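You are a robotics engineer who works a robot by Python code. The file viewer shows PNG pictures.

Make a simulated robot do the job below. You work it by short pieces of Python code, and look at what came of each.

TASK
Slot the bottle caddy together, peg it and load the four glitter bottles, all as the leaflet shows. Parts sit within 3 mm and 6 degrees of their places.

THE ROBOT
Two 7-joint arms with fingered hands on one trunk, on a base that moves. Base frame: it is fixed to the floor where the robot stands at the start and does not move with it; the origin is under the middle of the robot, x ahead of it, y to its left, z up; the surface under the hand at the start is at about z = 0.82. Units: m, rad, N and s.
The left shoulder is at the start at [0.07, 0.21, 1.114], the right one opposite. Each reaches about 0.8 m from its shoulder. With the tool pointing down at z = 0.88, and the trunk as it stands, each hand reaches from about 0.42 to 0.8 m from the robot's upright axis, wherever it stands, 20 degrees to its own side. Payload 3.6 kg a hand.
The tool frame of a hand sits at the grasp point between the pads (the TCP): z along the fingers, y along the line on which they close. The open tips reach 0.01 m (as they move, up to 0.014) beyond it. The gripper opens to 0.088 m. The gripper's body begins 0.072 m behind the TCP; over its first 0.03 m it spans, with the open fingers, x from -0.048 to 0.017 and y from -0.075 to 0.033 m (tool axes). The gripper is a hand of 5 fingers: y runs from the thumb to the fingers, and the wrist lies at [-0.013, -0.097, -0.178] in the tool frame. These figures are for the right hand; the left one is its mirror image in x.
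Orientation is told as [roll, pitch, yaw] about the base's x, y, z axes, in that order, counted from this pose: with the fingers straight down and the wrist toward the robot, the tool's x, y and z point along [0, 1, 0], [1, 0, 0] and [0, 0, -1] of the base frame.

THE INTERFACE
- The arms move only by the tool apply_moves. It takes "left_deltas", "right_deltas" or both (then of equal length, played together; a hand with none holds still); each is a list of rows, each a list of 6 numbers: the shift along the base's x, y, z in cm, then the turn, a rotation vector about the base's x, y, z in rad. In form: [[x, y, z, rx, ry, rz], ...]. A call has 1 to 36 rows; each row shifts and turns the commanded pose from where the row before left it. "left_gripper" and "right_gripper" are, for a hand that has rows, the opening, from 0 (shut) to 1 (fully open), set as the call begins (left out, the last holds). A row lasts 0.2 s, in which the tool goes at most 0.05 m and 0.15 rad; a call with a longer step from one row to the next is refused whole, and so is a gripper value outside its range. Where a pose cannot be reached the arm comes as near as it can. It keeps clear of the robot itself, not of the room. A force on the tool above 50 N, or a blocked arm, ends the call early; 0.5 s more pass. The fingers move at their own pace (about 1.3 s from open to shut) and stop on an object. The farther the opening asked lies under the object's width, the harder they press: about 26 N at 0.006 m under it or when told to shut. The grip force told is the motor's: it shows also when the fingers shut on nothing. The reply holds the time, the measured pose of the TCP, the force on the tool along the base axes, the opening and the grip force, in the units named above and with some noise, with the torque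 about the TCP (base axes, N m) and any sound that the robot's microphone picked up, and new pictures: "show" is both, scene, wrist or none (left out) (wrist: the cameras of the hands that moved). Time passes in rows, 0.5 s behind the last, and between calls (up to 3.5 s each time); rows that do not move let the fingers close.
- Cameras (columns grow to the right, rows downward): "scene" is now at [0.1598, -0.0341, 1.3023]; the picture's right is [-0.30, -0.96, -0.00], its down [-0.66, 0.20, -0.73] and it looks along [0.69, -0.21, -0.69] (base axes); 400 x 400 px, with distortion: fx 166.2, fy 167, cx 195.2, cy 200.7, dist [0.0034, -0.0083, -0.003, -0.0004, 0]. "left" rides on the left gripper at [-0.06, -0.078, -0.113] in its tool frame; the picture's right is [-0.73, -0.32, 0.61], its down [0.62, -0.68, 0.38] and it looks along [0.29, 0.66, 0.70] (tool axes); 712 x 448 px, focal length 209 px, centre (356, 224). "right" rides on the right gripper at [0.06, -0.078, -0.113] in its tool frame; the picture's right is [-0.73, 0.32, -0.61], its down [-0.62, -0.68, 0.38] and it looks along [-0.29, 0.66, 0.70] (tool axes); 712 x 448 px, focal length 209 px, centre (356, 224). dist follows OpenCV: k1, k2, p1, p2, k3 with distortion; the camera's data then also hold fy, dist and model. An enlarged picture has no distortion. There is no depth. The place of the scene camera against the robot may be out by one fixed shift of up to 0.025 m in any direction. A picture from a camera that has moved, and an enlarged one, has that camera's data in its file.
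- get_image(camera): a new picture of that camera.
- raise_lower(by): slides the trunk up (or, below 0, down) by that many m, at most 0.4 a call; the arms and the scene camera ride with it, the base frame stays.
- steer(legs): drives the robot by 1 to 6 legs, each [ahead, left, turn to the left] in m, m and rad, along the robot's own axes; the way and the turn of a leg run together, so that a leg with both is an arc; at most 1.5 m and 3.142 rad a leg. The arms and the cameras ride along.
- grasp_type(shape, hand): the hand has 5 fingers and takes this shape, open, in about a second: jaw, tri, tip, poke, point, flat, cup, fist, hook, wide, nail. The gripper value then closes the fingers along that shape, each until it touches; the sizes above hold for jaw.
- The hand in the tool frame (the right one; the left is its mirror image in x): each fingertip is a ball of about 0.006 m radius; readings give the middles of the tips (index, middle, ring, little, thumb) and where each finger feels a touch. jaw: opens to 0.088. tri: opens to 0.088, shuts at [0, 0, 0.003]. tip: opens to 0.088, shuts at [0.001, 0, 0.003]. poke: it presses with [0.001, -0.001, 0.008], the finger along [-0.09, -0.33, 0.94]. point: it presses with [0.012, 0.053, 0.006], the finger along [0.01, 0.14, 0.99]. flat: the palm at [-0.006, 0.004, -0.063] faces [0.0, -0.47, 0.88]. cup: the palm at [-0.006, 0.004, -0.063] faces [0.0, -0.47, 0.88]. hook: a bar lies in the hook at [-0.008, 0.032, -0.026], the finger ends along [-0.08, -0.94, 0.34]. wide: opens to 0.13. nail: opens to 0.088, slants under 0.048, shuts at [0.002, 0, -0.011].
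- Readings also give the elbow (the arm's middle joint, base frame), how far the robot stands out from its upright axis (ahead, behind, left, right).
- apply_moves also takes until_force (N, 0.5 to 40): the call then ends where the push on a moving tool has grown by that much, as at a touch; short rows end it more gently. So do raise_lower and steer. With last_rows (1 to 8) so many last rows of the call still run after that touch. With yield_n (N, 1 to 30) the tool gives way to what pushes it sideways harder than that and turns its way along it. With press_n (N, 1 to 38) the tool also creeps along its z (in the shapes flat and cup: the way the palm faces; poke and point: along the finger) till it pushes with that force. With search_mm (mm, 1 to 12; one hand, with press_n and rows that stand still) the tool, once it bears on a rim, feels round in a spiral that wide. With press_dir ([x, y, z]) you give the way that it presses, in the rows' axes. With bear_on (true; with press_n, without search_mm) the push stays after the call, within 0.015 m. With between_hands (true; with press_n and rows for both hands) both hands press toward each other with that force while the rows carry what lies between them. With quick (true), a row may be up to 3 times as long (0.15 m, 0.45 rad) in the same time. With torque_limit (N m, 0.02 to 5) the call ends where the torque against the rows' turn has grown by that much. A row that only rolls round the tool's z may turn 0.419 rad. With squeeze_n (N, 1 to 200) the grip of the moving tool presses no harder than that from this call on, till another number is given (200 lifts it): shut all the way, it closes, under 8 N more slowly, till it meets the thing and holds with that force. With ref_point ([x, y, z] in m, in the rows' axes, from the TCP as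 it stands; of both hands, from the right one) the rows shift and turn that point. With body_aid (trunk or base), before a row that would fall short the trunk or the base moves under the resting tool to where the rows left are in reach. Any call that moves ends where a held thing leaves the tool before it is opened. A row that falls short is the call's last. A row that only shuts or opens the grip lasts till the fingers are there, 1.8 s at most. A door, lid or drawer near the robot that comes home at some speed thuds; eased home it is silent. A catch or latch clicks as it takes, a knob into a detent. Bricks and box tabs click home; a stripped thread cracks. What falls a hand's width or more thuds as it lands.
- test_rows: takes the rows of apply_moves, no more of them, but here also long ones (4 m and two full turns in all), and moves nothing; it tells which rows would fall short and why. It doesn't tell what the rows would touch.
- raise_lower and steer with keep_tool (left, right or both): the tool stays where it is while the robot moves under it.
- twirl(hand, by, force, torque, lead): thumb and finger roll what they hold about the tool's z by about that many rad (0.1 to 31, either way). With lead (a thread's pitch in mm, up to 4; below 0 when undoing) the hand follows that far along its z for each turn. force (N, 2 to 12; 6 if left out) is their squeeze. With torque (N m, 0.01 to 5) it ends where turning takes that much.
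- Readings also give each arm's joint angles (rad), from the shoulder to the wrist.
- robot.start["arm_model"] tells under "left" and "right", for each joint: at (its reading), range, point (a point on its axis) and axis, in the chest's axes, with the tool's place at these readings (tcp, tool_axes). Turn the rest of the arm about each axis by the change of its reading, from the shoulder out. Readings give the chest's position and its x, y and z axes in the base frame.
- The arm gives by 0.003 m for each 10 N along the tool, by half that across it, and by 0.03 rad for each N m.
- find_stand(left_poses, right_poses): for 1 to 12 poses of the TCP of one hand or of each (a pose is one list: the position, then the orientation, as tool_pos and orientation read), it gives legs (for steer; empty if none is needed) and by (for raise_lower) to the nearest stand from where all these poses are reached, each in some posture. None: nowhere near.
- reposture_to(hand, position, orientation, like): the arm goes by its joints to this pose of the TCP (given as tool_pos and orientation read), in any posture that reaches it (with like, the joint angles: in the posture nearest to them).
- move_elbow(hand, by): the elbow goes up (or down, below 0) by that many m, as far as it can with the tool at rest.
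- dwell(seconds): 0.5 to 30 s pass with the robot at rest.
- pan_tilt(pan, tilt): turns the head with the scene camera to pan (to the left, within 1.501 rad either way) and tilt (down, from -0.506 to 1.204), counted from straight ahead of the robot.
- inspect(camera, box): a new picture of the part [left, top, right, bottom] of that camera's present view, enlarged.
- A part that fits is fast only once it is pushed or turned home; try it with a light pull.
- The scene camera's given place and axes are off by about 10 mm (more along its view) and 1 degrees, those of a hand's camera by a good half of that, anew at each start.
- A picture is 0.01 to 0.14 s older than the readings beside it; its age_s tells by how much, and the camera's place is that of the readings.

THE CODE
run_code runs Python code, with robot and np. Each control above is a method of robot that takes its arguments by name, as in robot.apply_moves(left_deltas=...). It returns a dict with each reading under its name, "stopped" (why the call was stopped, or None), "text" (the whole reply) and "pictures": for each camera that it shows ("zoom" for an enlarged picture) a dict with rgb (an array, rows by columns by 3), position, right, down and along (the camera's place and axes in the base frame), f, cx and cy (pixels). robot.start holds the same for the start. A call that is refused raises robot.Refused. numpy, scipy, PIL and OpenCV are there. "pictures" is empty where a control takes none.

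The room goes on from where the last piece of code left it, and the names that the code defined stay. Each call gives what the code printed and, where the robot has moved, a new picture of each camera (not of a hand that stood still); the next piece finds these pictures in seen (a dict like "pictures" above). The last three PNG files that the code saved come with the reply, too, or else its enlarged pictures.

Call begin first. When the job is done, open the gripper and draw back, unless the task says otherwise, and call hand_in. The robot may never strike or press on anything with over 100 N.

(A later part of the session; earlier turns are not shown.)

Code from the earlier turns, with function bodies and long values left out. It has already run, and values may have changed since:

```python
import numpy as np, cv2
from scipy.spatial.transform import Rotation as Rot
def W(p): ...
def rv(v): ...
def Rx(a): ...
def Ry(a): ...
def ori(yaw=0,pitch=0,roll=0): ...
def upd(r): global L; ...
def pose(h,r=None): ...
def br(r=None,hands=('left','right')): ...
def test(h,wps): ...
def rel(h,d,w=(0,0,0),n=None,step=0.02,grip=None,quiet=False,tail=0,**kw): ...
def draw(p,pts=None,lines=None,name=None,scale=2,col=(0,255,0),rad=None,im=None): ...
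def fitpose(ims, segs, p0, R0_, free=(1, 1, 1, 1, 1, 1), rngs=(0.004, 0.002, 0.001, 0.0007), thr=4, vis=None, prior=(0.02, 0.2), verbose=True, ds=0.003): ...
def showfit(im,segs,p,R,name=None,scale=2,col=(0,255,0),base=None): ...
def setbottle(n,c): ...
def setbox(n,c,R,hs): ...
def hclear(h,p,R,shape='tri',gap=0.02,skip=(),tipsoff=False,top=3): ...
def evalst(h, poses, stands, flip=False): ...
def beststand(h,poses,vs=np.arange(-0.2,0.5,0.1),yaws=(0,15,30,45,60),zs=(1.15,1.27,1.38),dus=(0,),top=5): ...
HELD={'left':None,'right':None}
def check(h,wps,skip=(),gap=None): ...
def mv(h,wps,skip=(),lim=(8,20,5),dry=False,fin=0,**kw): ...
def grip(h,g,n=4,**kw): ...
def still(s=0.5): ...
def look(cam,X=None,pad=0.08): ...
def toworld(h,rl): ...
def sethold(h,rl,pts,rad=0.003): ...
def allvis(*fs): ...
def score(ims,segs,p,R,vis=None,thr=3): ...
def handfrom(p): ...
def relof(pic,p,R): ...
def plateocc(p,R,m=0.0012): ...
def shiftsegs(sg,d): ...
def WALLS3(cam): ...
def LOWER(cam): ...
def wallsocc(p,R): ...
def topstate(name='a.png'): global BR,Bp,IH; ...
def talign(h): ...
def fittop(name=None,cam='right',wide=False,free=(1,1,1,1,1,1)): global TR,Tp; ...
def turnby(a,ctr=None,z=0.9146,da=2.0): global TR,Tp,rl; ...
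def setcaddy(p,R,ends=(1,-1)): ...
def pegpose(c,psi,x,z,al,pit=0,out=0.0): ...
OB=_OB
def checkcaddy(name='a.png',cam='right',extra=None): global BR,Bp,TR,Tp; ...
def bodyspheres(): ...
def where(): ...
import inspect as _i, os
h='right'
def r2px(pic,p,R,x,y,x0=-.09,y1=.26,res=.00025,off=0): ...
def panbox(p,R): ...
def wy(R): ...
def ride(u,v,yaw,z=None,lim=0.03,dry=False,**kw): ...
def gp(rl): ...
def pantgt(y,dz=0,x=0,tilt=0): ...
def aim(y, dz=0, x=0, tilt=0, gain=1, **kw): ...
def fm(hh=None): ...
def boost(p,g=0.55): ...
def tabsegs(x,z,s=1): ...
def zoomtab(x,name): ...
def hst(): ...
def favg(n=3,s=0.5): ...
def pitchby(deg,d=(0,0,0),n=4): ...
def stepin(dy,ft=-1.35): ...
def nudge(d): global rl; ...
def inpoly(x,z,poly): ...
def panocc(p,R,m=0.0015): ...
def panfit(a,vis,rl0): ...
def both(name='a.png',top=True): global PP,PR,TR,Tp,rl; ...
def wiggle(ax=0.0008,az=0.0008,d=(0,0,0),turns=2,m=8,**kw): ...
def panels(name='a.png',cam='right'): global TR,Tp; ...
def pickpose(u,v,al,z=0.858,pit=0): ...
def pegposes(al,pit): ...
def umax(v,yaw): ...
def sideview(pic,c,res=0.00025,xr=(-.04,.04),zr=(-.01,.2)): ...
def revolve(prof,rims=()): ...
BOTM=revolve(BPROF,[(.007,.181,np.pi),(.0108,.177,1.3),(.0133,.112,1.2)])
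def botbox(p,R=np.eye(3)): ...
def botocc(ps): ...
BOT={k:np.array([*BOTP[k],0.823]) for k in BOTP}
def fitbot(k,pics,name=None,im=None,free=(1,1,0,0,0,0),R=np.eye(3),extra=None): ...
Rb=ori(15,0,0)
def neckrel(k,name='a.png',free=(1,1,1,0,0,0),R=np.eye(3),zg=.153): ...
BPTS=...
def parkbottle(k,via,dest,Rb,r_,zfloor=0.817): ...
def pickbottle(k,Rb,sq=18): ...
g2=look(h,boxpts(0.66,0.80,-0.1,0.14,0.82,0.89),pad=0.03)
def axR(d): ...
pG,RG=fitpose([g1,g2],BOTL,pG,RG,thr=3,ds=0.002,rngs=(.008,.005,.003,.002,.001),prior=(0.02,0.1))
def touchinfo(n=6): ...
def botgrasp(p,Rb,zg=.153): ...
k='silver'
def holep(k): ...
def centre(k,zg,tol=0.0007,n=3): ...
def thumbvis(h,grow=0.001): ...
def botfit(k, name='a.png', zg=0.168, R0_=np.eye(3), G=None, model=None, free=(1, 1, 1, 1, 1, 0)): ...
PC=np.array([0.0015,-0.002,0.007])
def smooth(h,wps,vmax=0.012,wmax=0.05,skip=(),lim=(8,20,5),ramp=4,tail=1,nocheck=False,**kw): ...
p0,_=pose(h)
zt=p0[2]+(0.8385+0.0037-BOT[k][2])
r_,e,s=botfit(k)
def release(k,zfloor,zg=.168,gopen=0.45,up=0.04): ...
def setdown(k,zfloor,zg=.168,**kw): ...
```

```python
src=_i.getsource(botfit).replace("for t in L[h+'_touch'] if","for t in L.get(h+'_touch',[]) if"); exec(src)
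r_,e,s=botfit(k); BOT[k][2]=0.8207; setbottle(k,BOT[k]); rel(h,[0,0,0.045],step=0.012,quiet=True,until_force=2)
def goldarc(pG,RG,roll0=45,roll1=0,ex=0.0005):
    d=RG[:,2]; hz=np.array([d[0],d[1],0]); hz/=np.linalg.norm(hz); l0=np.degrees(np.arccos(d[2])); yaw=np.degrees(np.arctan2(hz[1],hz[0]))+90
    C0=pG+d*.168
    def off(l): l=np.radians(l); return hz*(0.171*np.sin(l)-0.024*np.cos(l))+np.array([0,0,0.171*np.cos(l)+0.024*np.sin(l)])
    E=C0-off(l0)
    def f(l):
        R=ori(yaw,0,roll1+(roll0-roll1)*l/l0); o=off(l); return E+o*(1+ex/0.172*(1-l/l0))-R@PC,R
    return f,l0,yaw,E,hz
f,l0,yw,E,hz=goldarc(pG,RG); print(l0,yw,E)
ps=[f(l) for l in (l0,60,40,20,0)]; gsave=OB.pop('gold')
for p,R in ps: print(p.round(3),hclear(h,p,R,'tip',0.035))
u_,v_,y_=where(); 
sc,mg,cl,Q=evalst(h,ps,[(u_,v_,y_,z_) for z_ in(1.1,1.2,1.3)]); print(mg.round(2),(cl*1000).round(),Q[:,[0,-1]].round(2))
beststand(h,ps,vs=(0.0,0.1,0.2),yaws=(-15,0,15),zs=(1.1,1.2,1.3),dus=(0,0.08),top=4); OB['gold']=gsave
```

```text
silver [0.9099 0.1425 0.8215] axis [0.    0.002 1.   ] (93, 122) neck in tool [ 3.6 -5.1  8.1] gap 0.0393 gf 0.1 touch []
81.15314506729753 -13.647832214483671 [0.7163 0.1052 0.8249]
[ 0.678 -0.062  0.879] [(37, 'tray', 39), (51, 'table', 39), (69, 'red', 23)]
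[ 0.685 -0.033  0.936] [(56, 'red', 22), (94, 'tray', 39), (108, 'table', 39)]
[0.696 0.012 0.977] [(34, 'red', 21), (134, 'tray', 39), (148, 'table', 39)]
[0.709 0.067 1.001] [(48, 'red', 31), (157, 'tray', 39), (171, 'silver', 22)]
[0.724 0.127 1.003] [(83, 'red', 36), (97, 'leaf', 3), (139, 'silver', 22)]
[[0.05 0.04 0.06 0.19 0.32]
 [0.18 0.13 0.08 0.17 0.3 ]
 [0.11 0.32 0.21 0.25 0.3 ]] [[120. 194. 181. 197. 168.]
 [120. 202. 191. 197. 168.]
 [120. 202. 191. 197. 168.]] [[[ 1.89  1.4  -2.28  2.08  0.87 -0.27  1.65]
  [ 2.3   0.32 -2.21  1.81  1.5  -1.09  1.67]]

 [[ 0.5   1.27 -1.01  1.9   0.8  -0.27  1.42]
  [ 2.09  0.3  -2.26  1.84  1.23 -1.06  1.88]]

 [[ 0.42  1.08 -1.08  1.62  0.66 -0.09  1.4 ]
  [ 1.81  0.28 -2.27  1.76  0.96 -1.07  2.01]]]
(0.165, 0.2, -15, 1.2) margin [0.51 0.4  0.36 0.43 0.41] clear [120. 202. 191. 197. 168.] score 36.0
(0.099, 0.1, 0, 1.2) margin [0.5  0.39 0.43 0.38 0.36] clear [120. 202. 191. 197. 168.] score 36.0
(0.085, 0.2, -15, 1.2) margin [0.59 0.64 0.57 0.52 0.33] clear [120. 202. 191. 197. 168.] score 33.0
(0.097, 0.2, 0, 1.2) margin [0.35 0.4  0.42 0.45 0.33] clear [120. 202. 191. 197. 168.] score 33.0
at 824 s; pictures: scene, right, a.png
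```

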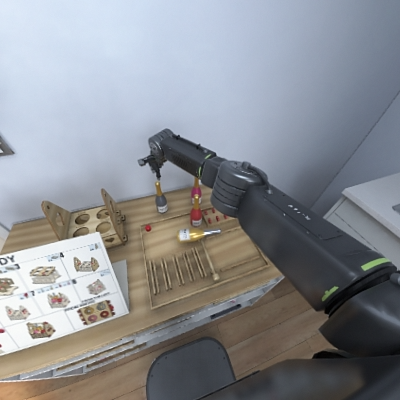

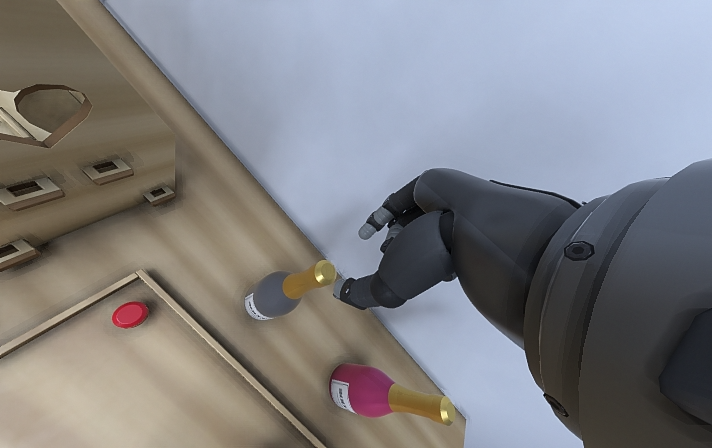

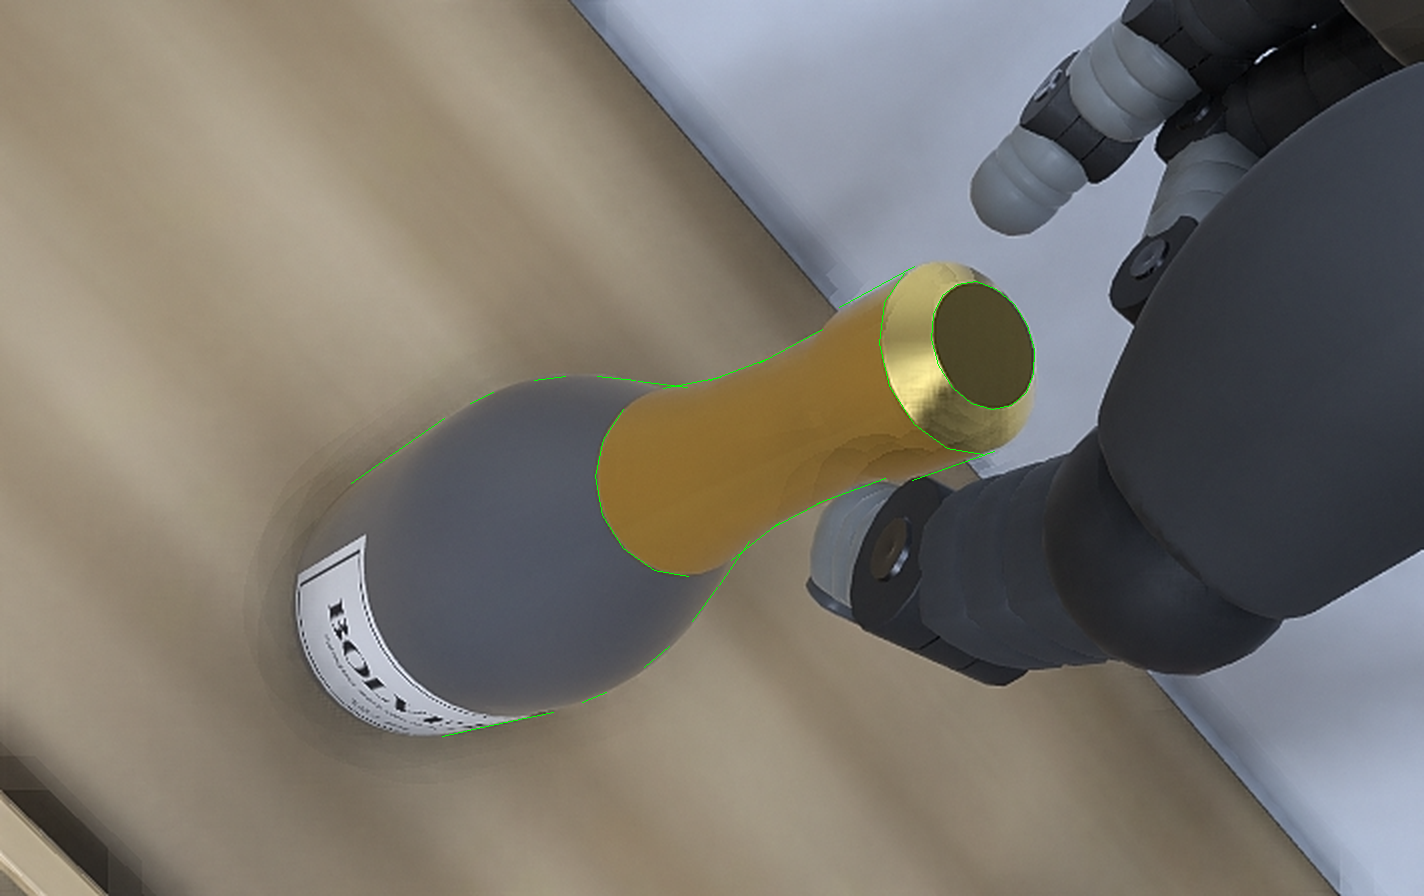

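```python
mv(h,[([0.88,0.12,1.10],None),([0.76,-0.08,1.2],ori(-5,0,20))])
ride(0.097,0.14,0,1.2)
p,R=f(l0); pre=p-R[:,2]*0.045
mv(h,[(pre+[0,-0.02,0.1],R),(pre,R)],grip=0.45)
a=look(h,botbox(pG,RG),pad=0.04)
pG2,RG2=fitpose([a],BOTM,pG,RG,thr=3,ds=0.0015,vis=thumbvis(h),prior=(0.005,0.03)); showfit(a,BOTM,pG2,RG2,'a.png'); print(pG2+RG2@[0,0,.168],pG+RG@[0,0,.168],RG2[:,2])
```

```text
check {'hand': (40, 'silver', 23), 'arm': (170, 'wall'), 'held': (999,), 'margin': 0.22, 'err': 0.0002, 'q': array([ 1.32,  1.08, -1.05,  1.75,  1.31, -1.19,  0.83])} 
t=827.4 stop=None baseT=(0.177,0.188,-0.2) chest_z=1.3021
 right: p=[ 0.7598 -0.0808  1.1996] ypr=[-4.7  0.2 19.9] F=[0.4 0.3 0.1] M=[-0.01 -0.   -0.03] gap=0.0393 gf=0.0 el=[ 0.409 -0.282  1.284] q=[ 1.39  1.09 -1.13  1.74  1.33 -1.17  0.83]
  | stops so far: 1
  arm clear (339, 'wall')
ride ((0.12, 'leaf'), ('t', 'r', 'z'))
t=831.4 stop=None baseT=(0.100,0.141,-0.5) chest_z=1.2025
 right: p=[ 0.6777 -0.1288  1.0991] ypr=[-4.7  0.2 19.9] F=[0.2 0.3 0.2] M=[0.   0.   0.02] gap=0.0393 gf=0.0 el=[ 0.323 -0.332  1.182] q=[ 1.38  1.09 -1.13  1.74  1.33 -1.16  0.83]
  | stops so far: 1
check {'hand': (32, 'gold', 39), 'arm': (153, 'tray'), 'held': (999,), 'margin': 0.3, 'err': 0.0002, 'q': array([ 0.86,  1.11, -1.2 ,  1.72,  1.06, -0.38,  1.23])} 
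t=834.4 stop=None baseT=(0.100,0.141,-0.5) chest_z=1.2024
 right: p=[ 0.6702 -0.0933  0.9093] ypr=[-13.5   0.1  44.6] F=[0.3 0.3 0.2] M=[-0.    0.01  0.06] gap=0.0393 gf=0.1 el=[ 0.291 -0.335  1.101] q=[ 0.82  1.1  -1.15  1.72  1.07 -0.4   1.19]
  | stops so far: 1
  arm clear (153, 'tray')
 fit p [0.716  0.1049 0.8513] ypr [-15.41   7.31  80.36] n [(233, 240)] med 0.129 sd [0.25 0.47 0.39 0.47 1.34 0.23]
[ 0.6755 -0.0557  0.8792] [ 0.6773 -0.0554  0.8749] [-0.2414 -0.9561  0.1661]
at 834 s; pictures: scene, right, left, a.png
```

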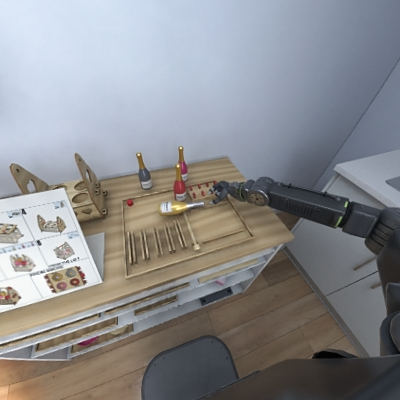

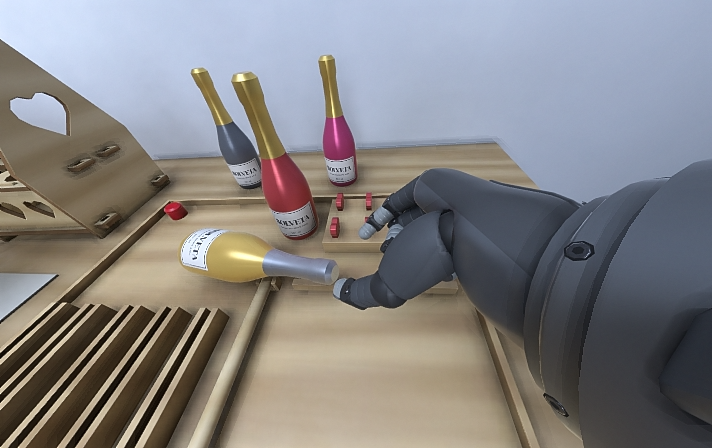

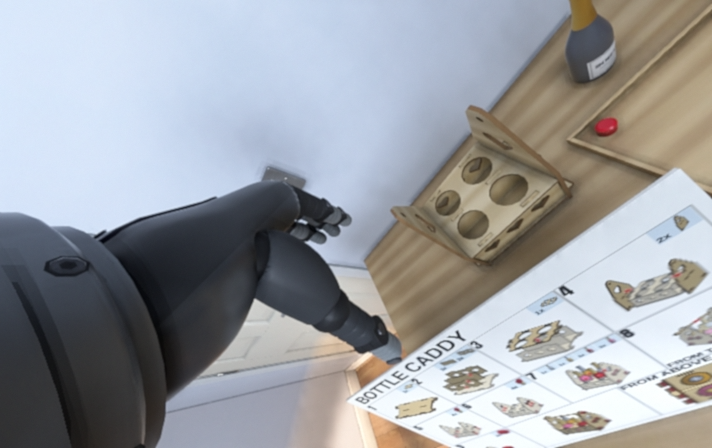

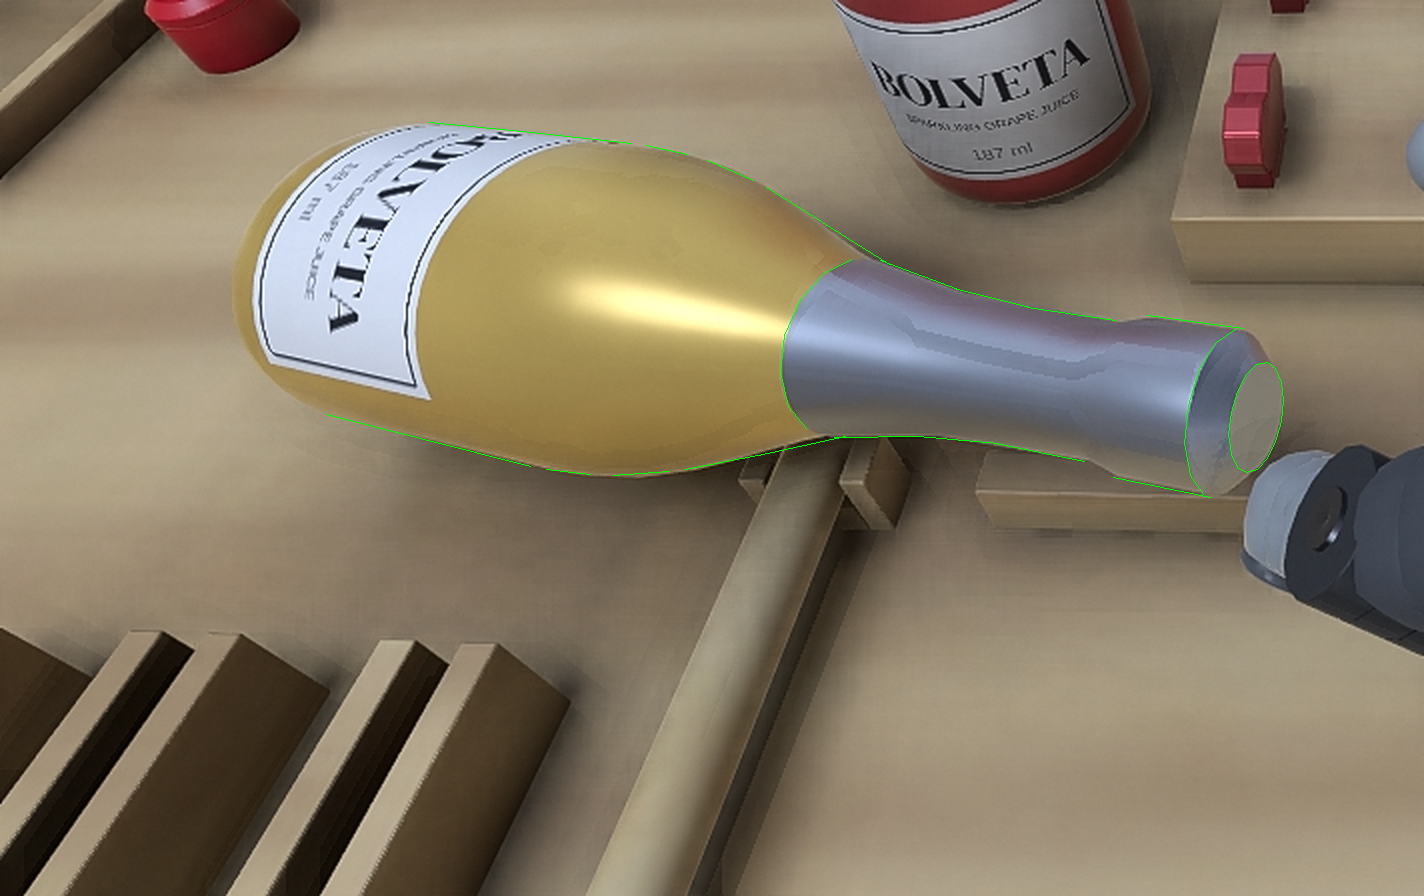

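```python
aG1=a; g3=look('scene',botbox(pG,RG),pad=0.03)
pG,RG=fitpose([aG1,g2,g3],BOTM,pG2,RG2,thr=3,ds=0.0015,prior=(0.005,0.03)); print(pG+RG@[0,0,.168],RG[:,2])
f,l0,yw,E,hz=goldarc(pG,RG); p,R=f(l0); OB.pop('gold')
mv(h,(p,R),step=0.006,until_force=2)
a=look(h,botbox(pG,RG),pad=0.04)
pG2,RG2=fitpose([a],BOTM,pG,RG,thr=3,ds=0.0015,vis=thumbvis(h),prior=(0.005,0.03)); showfit(a,BOTM,pG2,RG2,'a.png'); r_=relof(a,pG2,RG2); print(pG2+RG2@[0,0,.168],(r_[0]+r_[1]@[0,0,.168])*1000,RG2[:,2])
g4=look('scene',np.array([pG+RG@[x,y,z_] for x in(-.03,.03) for y in(-.02,.02) for z_ in(.12,.2)]),pad=0.0)
hp_,hR_=pose(h); im=showfit(g4,BOTM,pG,RG,scale=2.5); draw(g4,hp_+(np.array(L['right_fingertips'])[[0,4]]+[.0015,0,.0035])@hR_.T,name='b.png',rad=0.006,im=im,scale=2.5,col=(255,255,0))
```

```text
fit p [0.7168 0.106  0.8484] ypr [-15.06   7.41  80.57] n [(189, 240), (207, 240), (231, 240)] med 0.303 sd [0.08 0.11 0.19 0.42 1.65 0.29]
[ 0.6771 -0.0549  0.8757] [-0.2359 -0.9581  0.1625]
check {'hand': (38, 'tray', 39), 'arm': (122, 'tray'), 'held': (999,), 'margin': 0.81, 'err': 0.0001, 'q': array([ 0.76,  0.98, -1.12,  1.66,  0.89, -0.4 ,  1.31])} 
t=836.6 stop=None baseT=(0.100,0.141,-0.5) chest_z=1.1987
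 right: p=[ 0.6791 -0.0599  0.8803] ypr=[-13.9   0.2  45.1] F=[-0.3 -0.3  0.8] M=[-0.03  0.01  0.  ] gap=0.0393 gf=0.0 el=[ 0.305 -0.312  1.07 ] q=[ 0.79  0.99 -1.15  1.67  0.87 -0.4   1.35]
  | stops so far: 1
  arm clear (123, 'tray')
 fit p [0.7168 0.1059 0.8519] ypr [-15.64   8.1   80.36] n [(212, 240)] med 0.11 sd [0.22 0.37 0.33 0.48 1.75 0.35]
[ 0.676  -0.0547  0.8797] [ 2.0295 -3.9571  4.2246] [-0.243  -0.9558  0.1657]
at 837 s; pictures: scene, right, a.png, b.png
```

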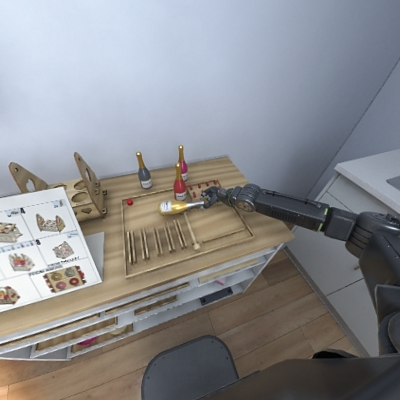

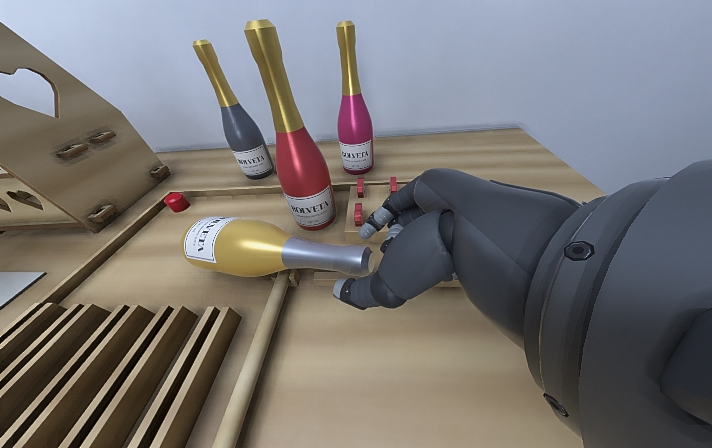

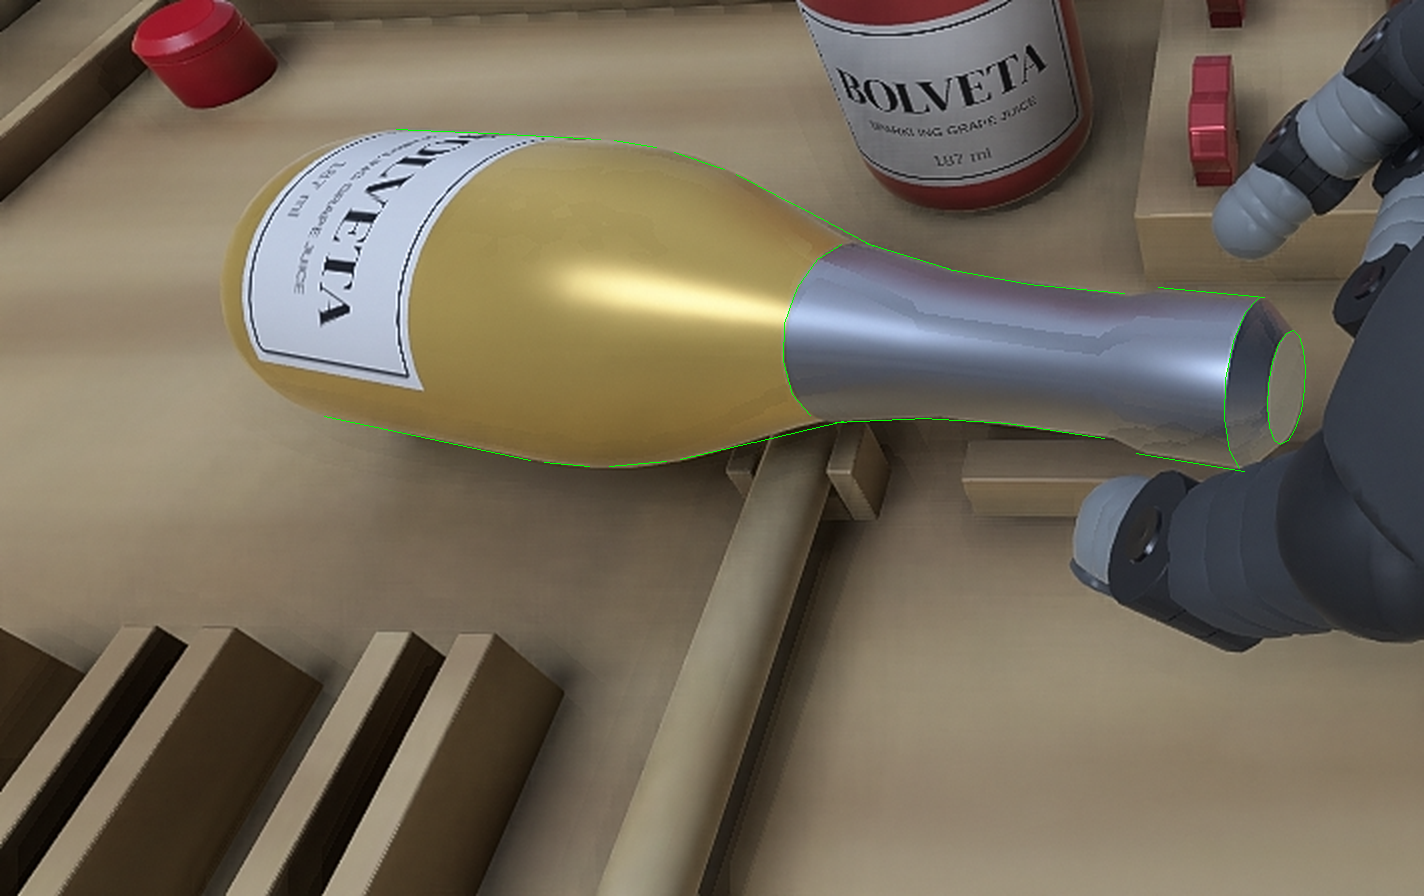

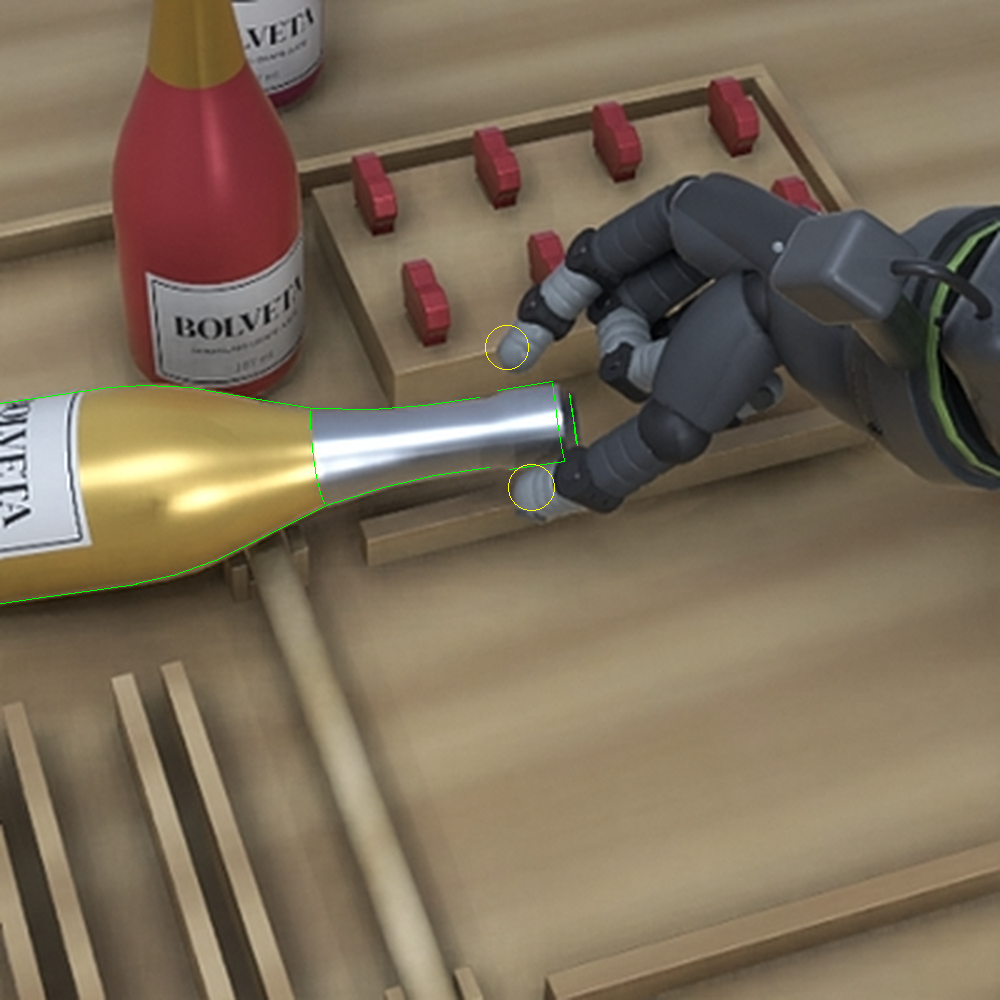

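```python
rel(h,pose(h)[1]@[0,-0.0015,0]+[0,0,0.0006],n=2,tail=2,quiet=True)
grip(h,0.0,n=10,squeeze_n=6,quiet=True); hst(); print(L['right_touch'],L['right_fingertips'][0],L['right_fingertips'][4])
k='gold'; r_,e,s=botfit(k,R0_=RG)
```

```text
hand [ 0.6786 -0.0587  0.8802] [-14.    0.1  45.1] F [0.23 0.12 0.08] 
[[-0.0007, 0.0077, 0.0043], None, None, None, [0.0011, -0.014, 0.0025]] [0.0007, 0.0123, 0.0034] [0.0002, -0.0168, 0.0016]
  gold [0.7183 0.1049 0.8523] axis [-0.252 -0.953  0.168] (81, 106) neck in tool [ 1.6 -3.7  3.4] gap 0.0151 gf 5.9 touch [[-0.7, 7.7, 4.3], [1.1, -14.0, 2.5]]
at 841 s; pictures: scene, right, a.png
```

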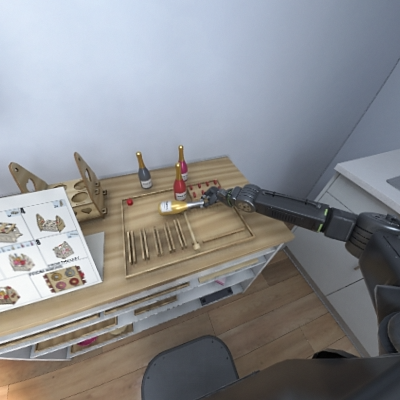

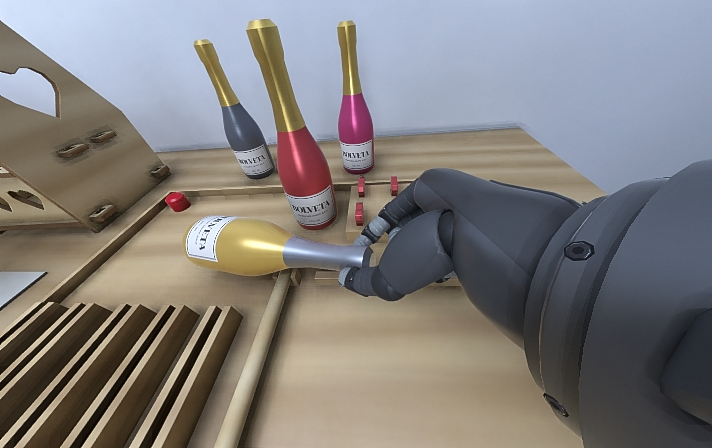

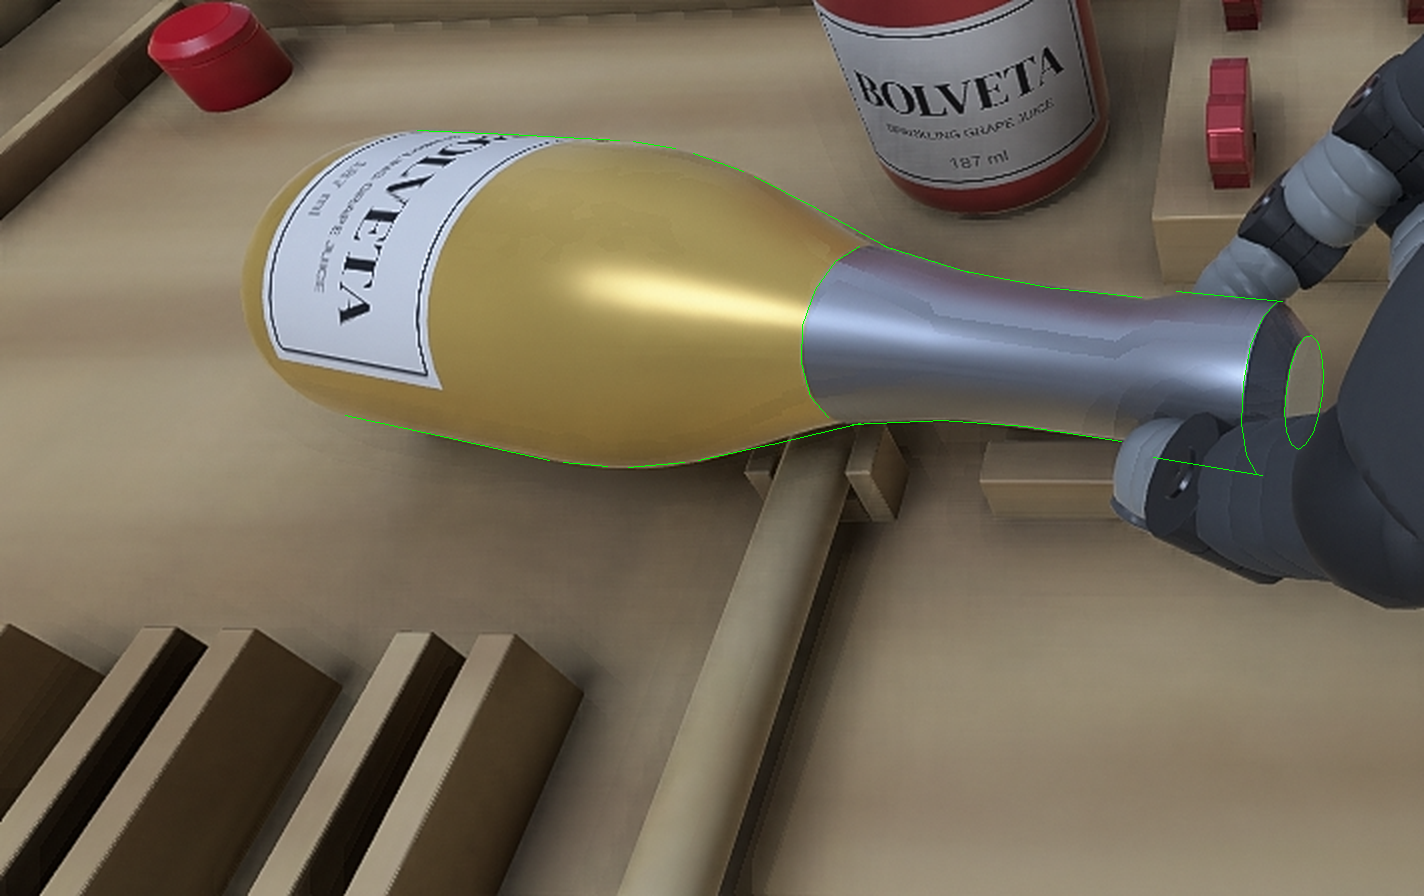

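```python
grip(h,0.0,n=4,squeeze_n=9,quiet=True)
p_,R_=pose(h); off=p_-f(l0)[0]; print(off)
lcur=l0
def arcto(l1,da=2.0):
    global lcur
    ls=np.linspace(lcur,l1,int(np.ceil((lcur-l1)/da))+1); P=[f(l) for l in ls]
    rows=[[float(x) for x in list(W(b[0]-a_[0])*100)+list(W(Rot.from_matrix(b[1]@a_[1].T).as_rotvec()))] for a_,b in zip(P,P[1:])]+[[0.]*6]*3
    print(robot.test_rows(right_deltas=rows)['text'].split('\n')[0])
    r=upd(robot.apply_moves(right_deltas=rows,until_force=4)); hst(); lcur=l1
    R0_=axR(hz*np.sin(np.radians(l1))+[0,0,np.cos(np.radians(l1))]) if l1>9 else rv(np.cross([0,0,1],hz)*np.radians(l1))
    r_,e,s=botfit(k,R0_=R0_,G=PC+[0,-.001,-.002]); assert not r['stopped']; return r_,e
r_,e=arcto(l0-4,1.0); r_,e=arcto(l0-12)
```

```text
[0.0009 0.0025 0.0007]
every row is in reach
  hand [ 0.6784 -0.0563  0.8913] [-14.1   0.2  43. ] F [ 0.37  0.25 -1.31] 
  gold [0.7182 0.1063 0.8498] axis [-0.255 -0.938  0.235] (79, 105) neck in tool [ 1.5 -3.5  3.7] gap 0.0144 gf 8.6 touch [[-0.1, 8.9, 4.7], [-0.2, -12.6, 1.4]]
every row is in reach
  hand [ 0.6817 -0.044   0.9138] [-14.    0.2  38.6] F [ 0.11  0.26 -1.25] 
  gold [0.7201 0.1108 0.8492] axis [-0.24  -0.895  0.375] (80, 105) neck in tool [ 1.6 -3.6  3.4] gap 0.0143 gf 9.4 touch [[0.5, 7.8, 3.9], [0.1, -12.6, 2.1]]
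at 845 s; pictures: scene, right, a.png
```

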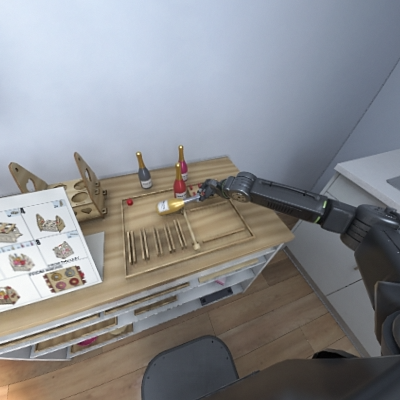

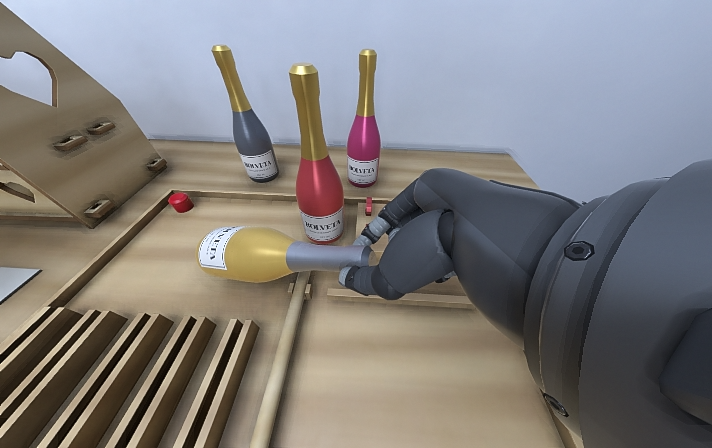

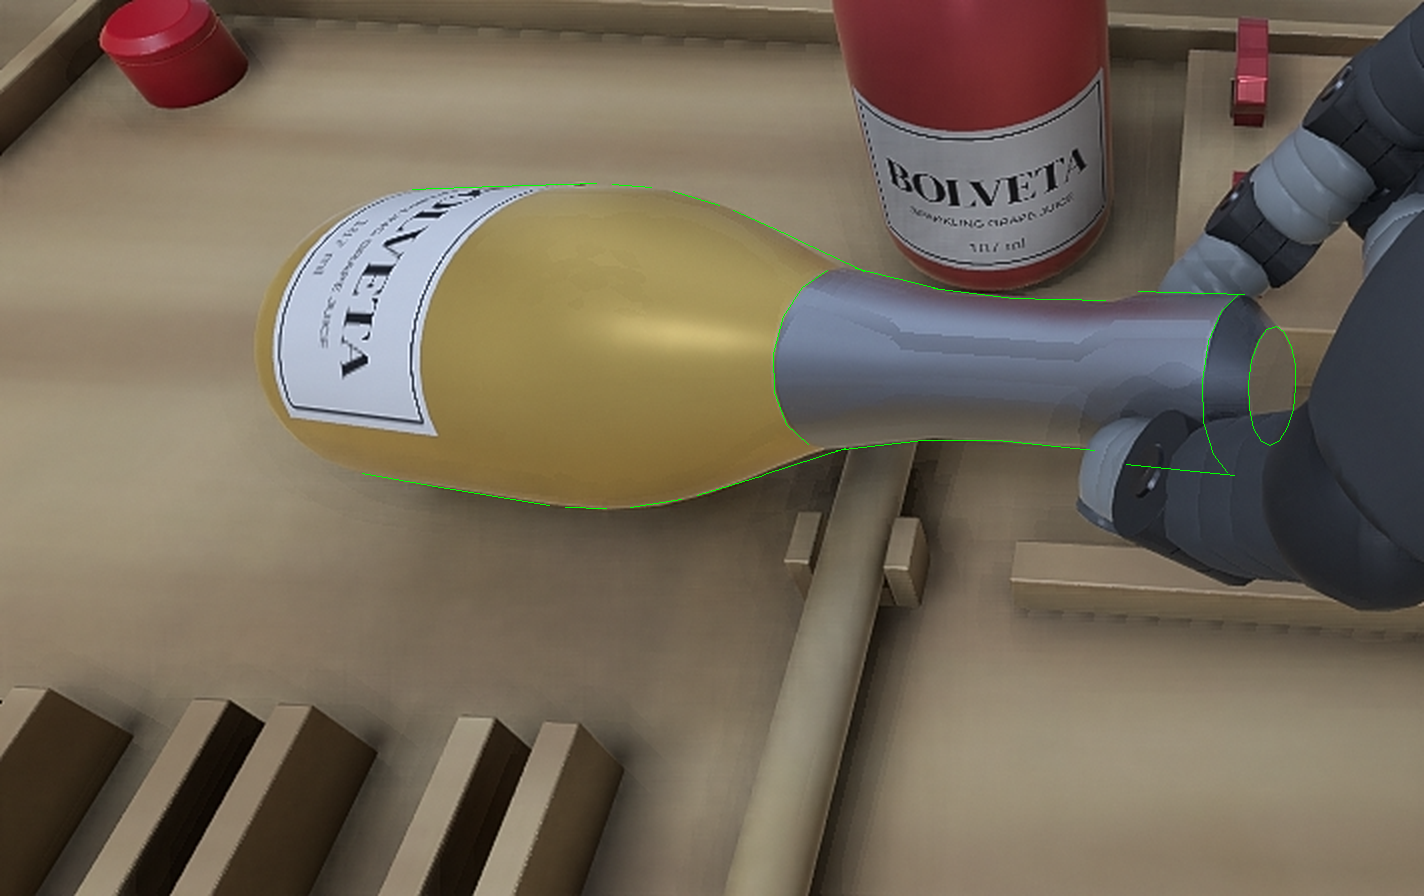

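```python
r_,e=arcto(52); r_,e=arcto(36)
```

```text
every row is in reach
  hand [ 0.6887 -0.0136  0.9548] [-14.1  -0.2  29.1] F [ 0.11  0.29 -1.36] 
  gold [0.7197 0.1147 0.8458] axis [-0.2   -0.741  0.641] (86, 107) neck in tool [ 1.6 -3.5  3.6] gap 0.0143 gf 9.5 touch [[0.3, 6.9, 3.9], [-0.8, -13.6, 1.7]]
every row is in reach
  hand [0.6983 0.0242 0.9848] [-14.    0.3  20.6] F [ 0.09  0.32 -2.52] 
  gold [0.7199 0.1166 0.8397] axis [-0.147 -0.524  0.839] (88, 110) neck in tool [ 1.9 -3.5  3.7] gap 0.014 gf 9.2 touch [[0.4, 8.3, 3.6], [1.1, -14.4, 1.8]]
at 851 s; pictures: scene, right, a.png
```

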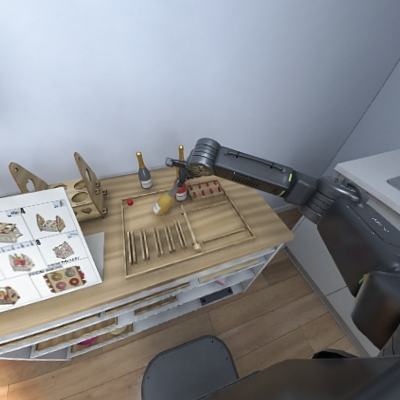

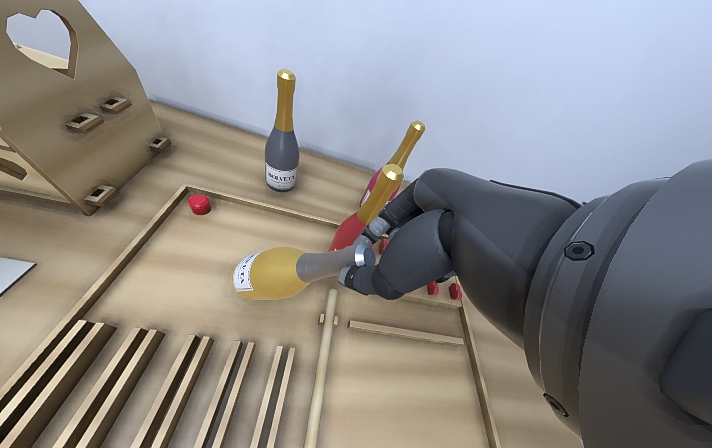

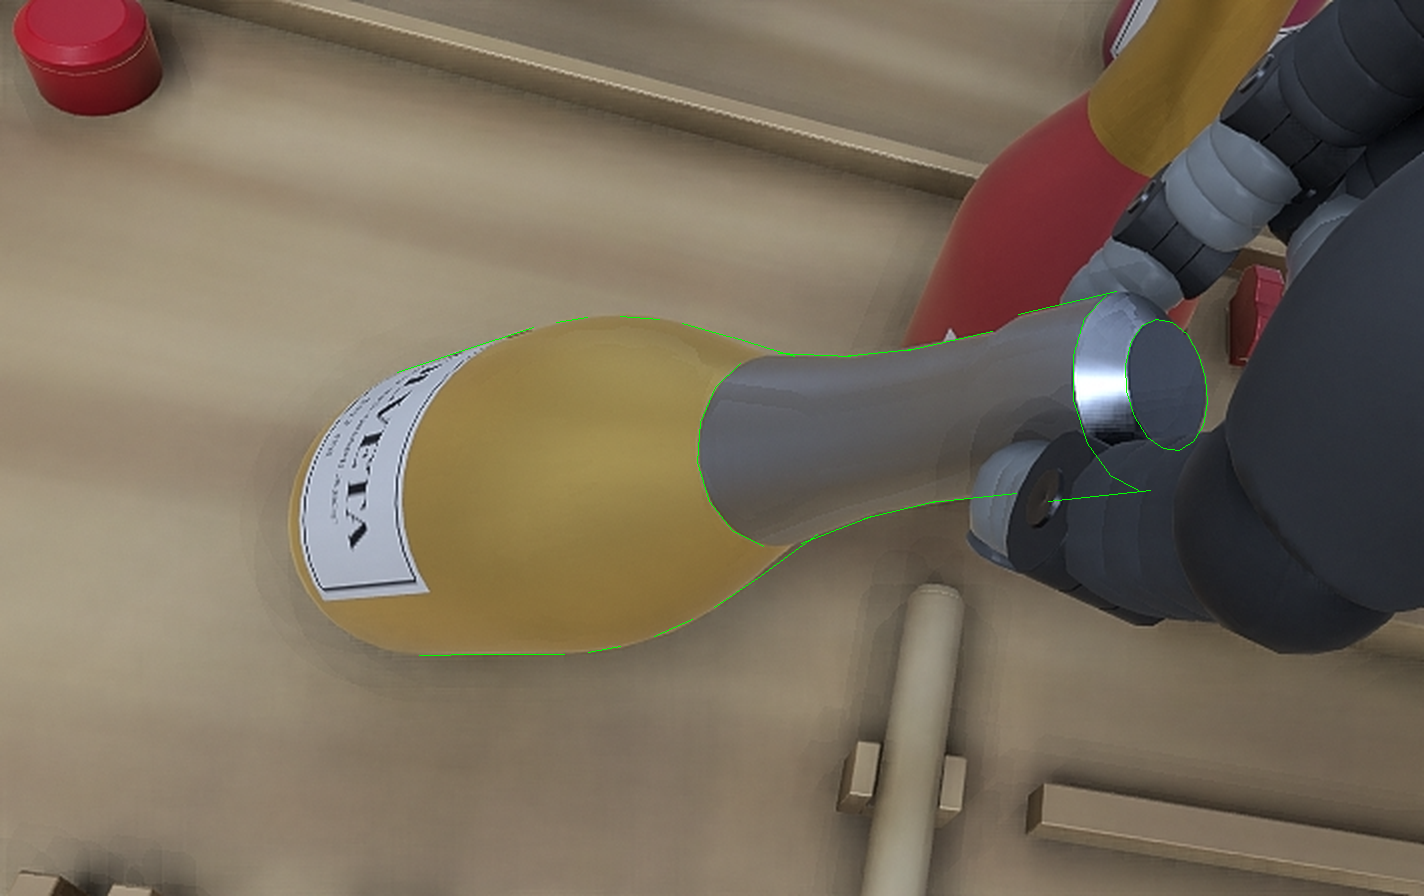

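```python
pG,RG=toworld(h,r_); f,l0,yw,E,hz=goldarc(pG,RG,roll0=20.6,roll1=0,ex=-0.0005); lcur=l0; print(l0,yw,E)
r_,e=arcto(20); r_,e=arcto(9,1.5); r_,e=arcto(1,1.0)
```

```text
33.03993669053309 -15.695988199897172 [0.7154 0.0984 0.8255]
every row is in reach
  hand [0.7074 0.0614 0.9973] [-14.2   0.3  12.1] F [-0.06 -0.23  0.35] 
  gold [0.7206 0.1186 0.8358] axis [-0.088 -0.324  0.942] (82, 108) neck in tool [ 1.9 -3.5  3.5] gap 0.014 gf 9.1 touch [[0.3, 8.2, 4.2], [1.6, -13.6, 1.9]]
every row is in reach
  hand [0.7169 0.0934 1.0014] [-13.9   0.6   5.6] F [ 0.17 -0.07  0.47] 
  gold [0.7203 0.1216 0.8312] axis [-0.037 -0.147  0.988] (86, 111) neck in tool [ 2.  -2.6  3.7] gap 0.0125 gf 9.0 touch [[0.1, 8.7, 3.9], [0.2, -12.0, 2.0]]
every row is in reach
  hand [0.7244 0.1173 0.9991] [-14.    0.7   0.3] F [-0.22  0.35  0.73] 
  gold [0.72   0.1213 0.8264] axis [ 0.009 -0.01   1.   ] (92, 109) neck in tool [ 1.4 -2.3  4.3] gap 0.0128 gf 9.3 touch [[0.7, 9.0, 4.0], [-0.1, -12.4, 2.4]]
at 858 s; pictures: scene, right, a.png
```

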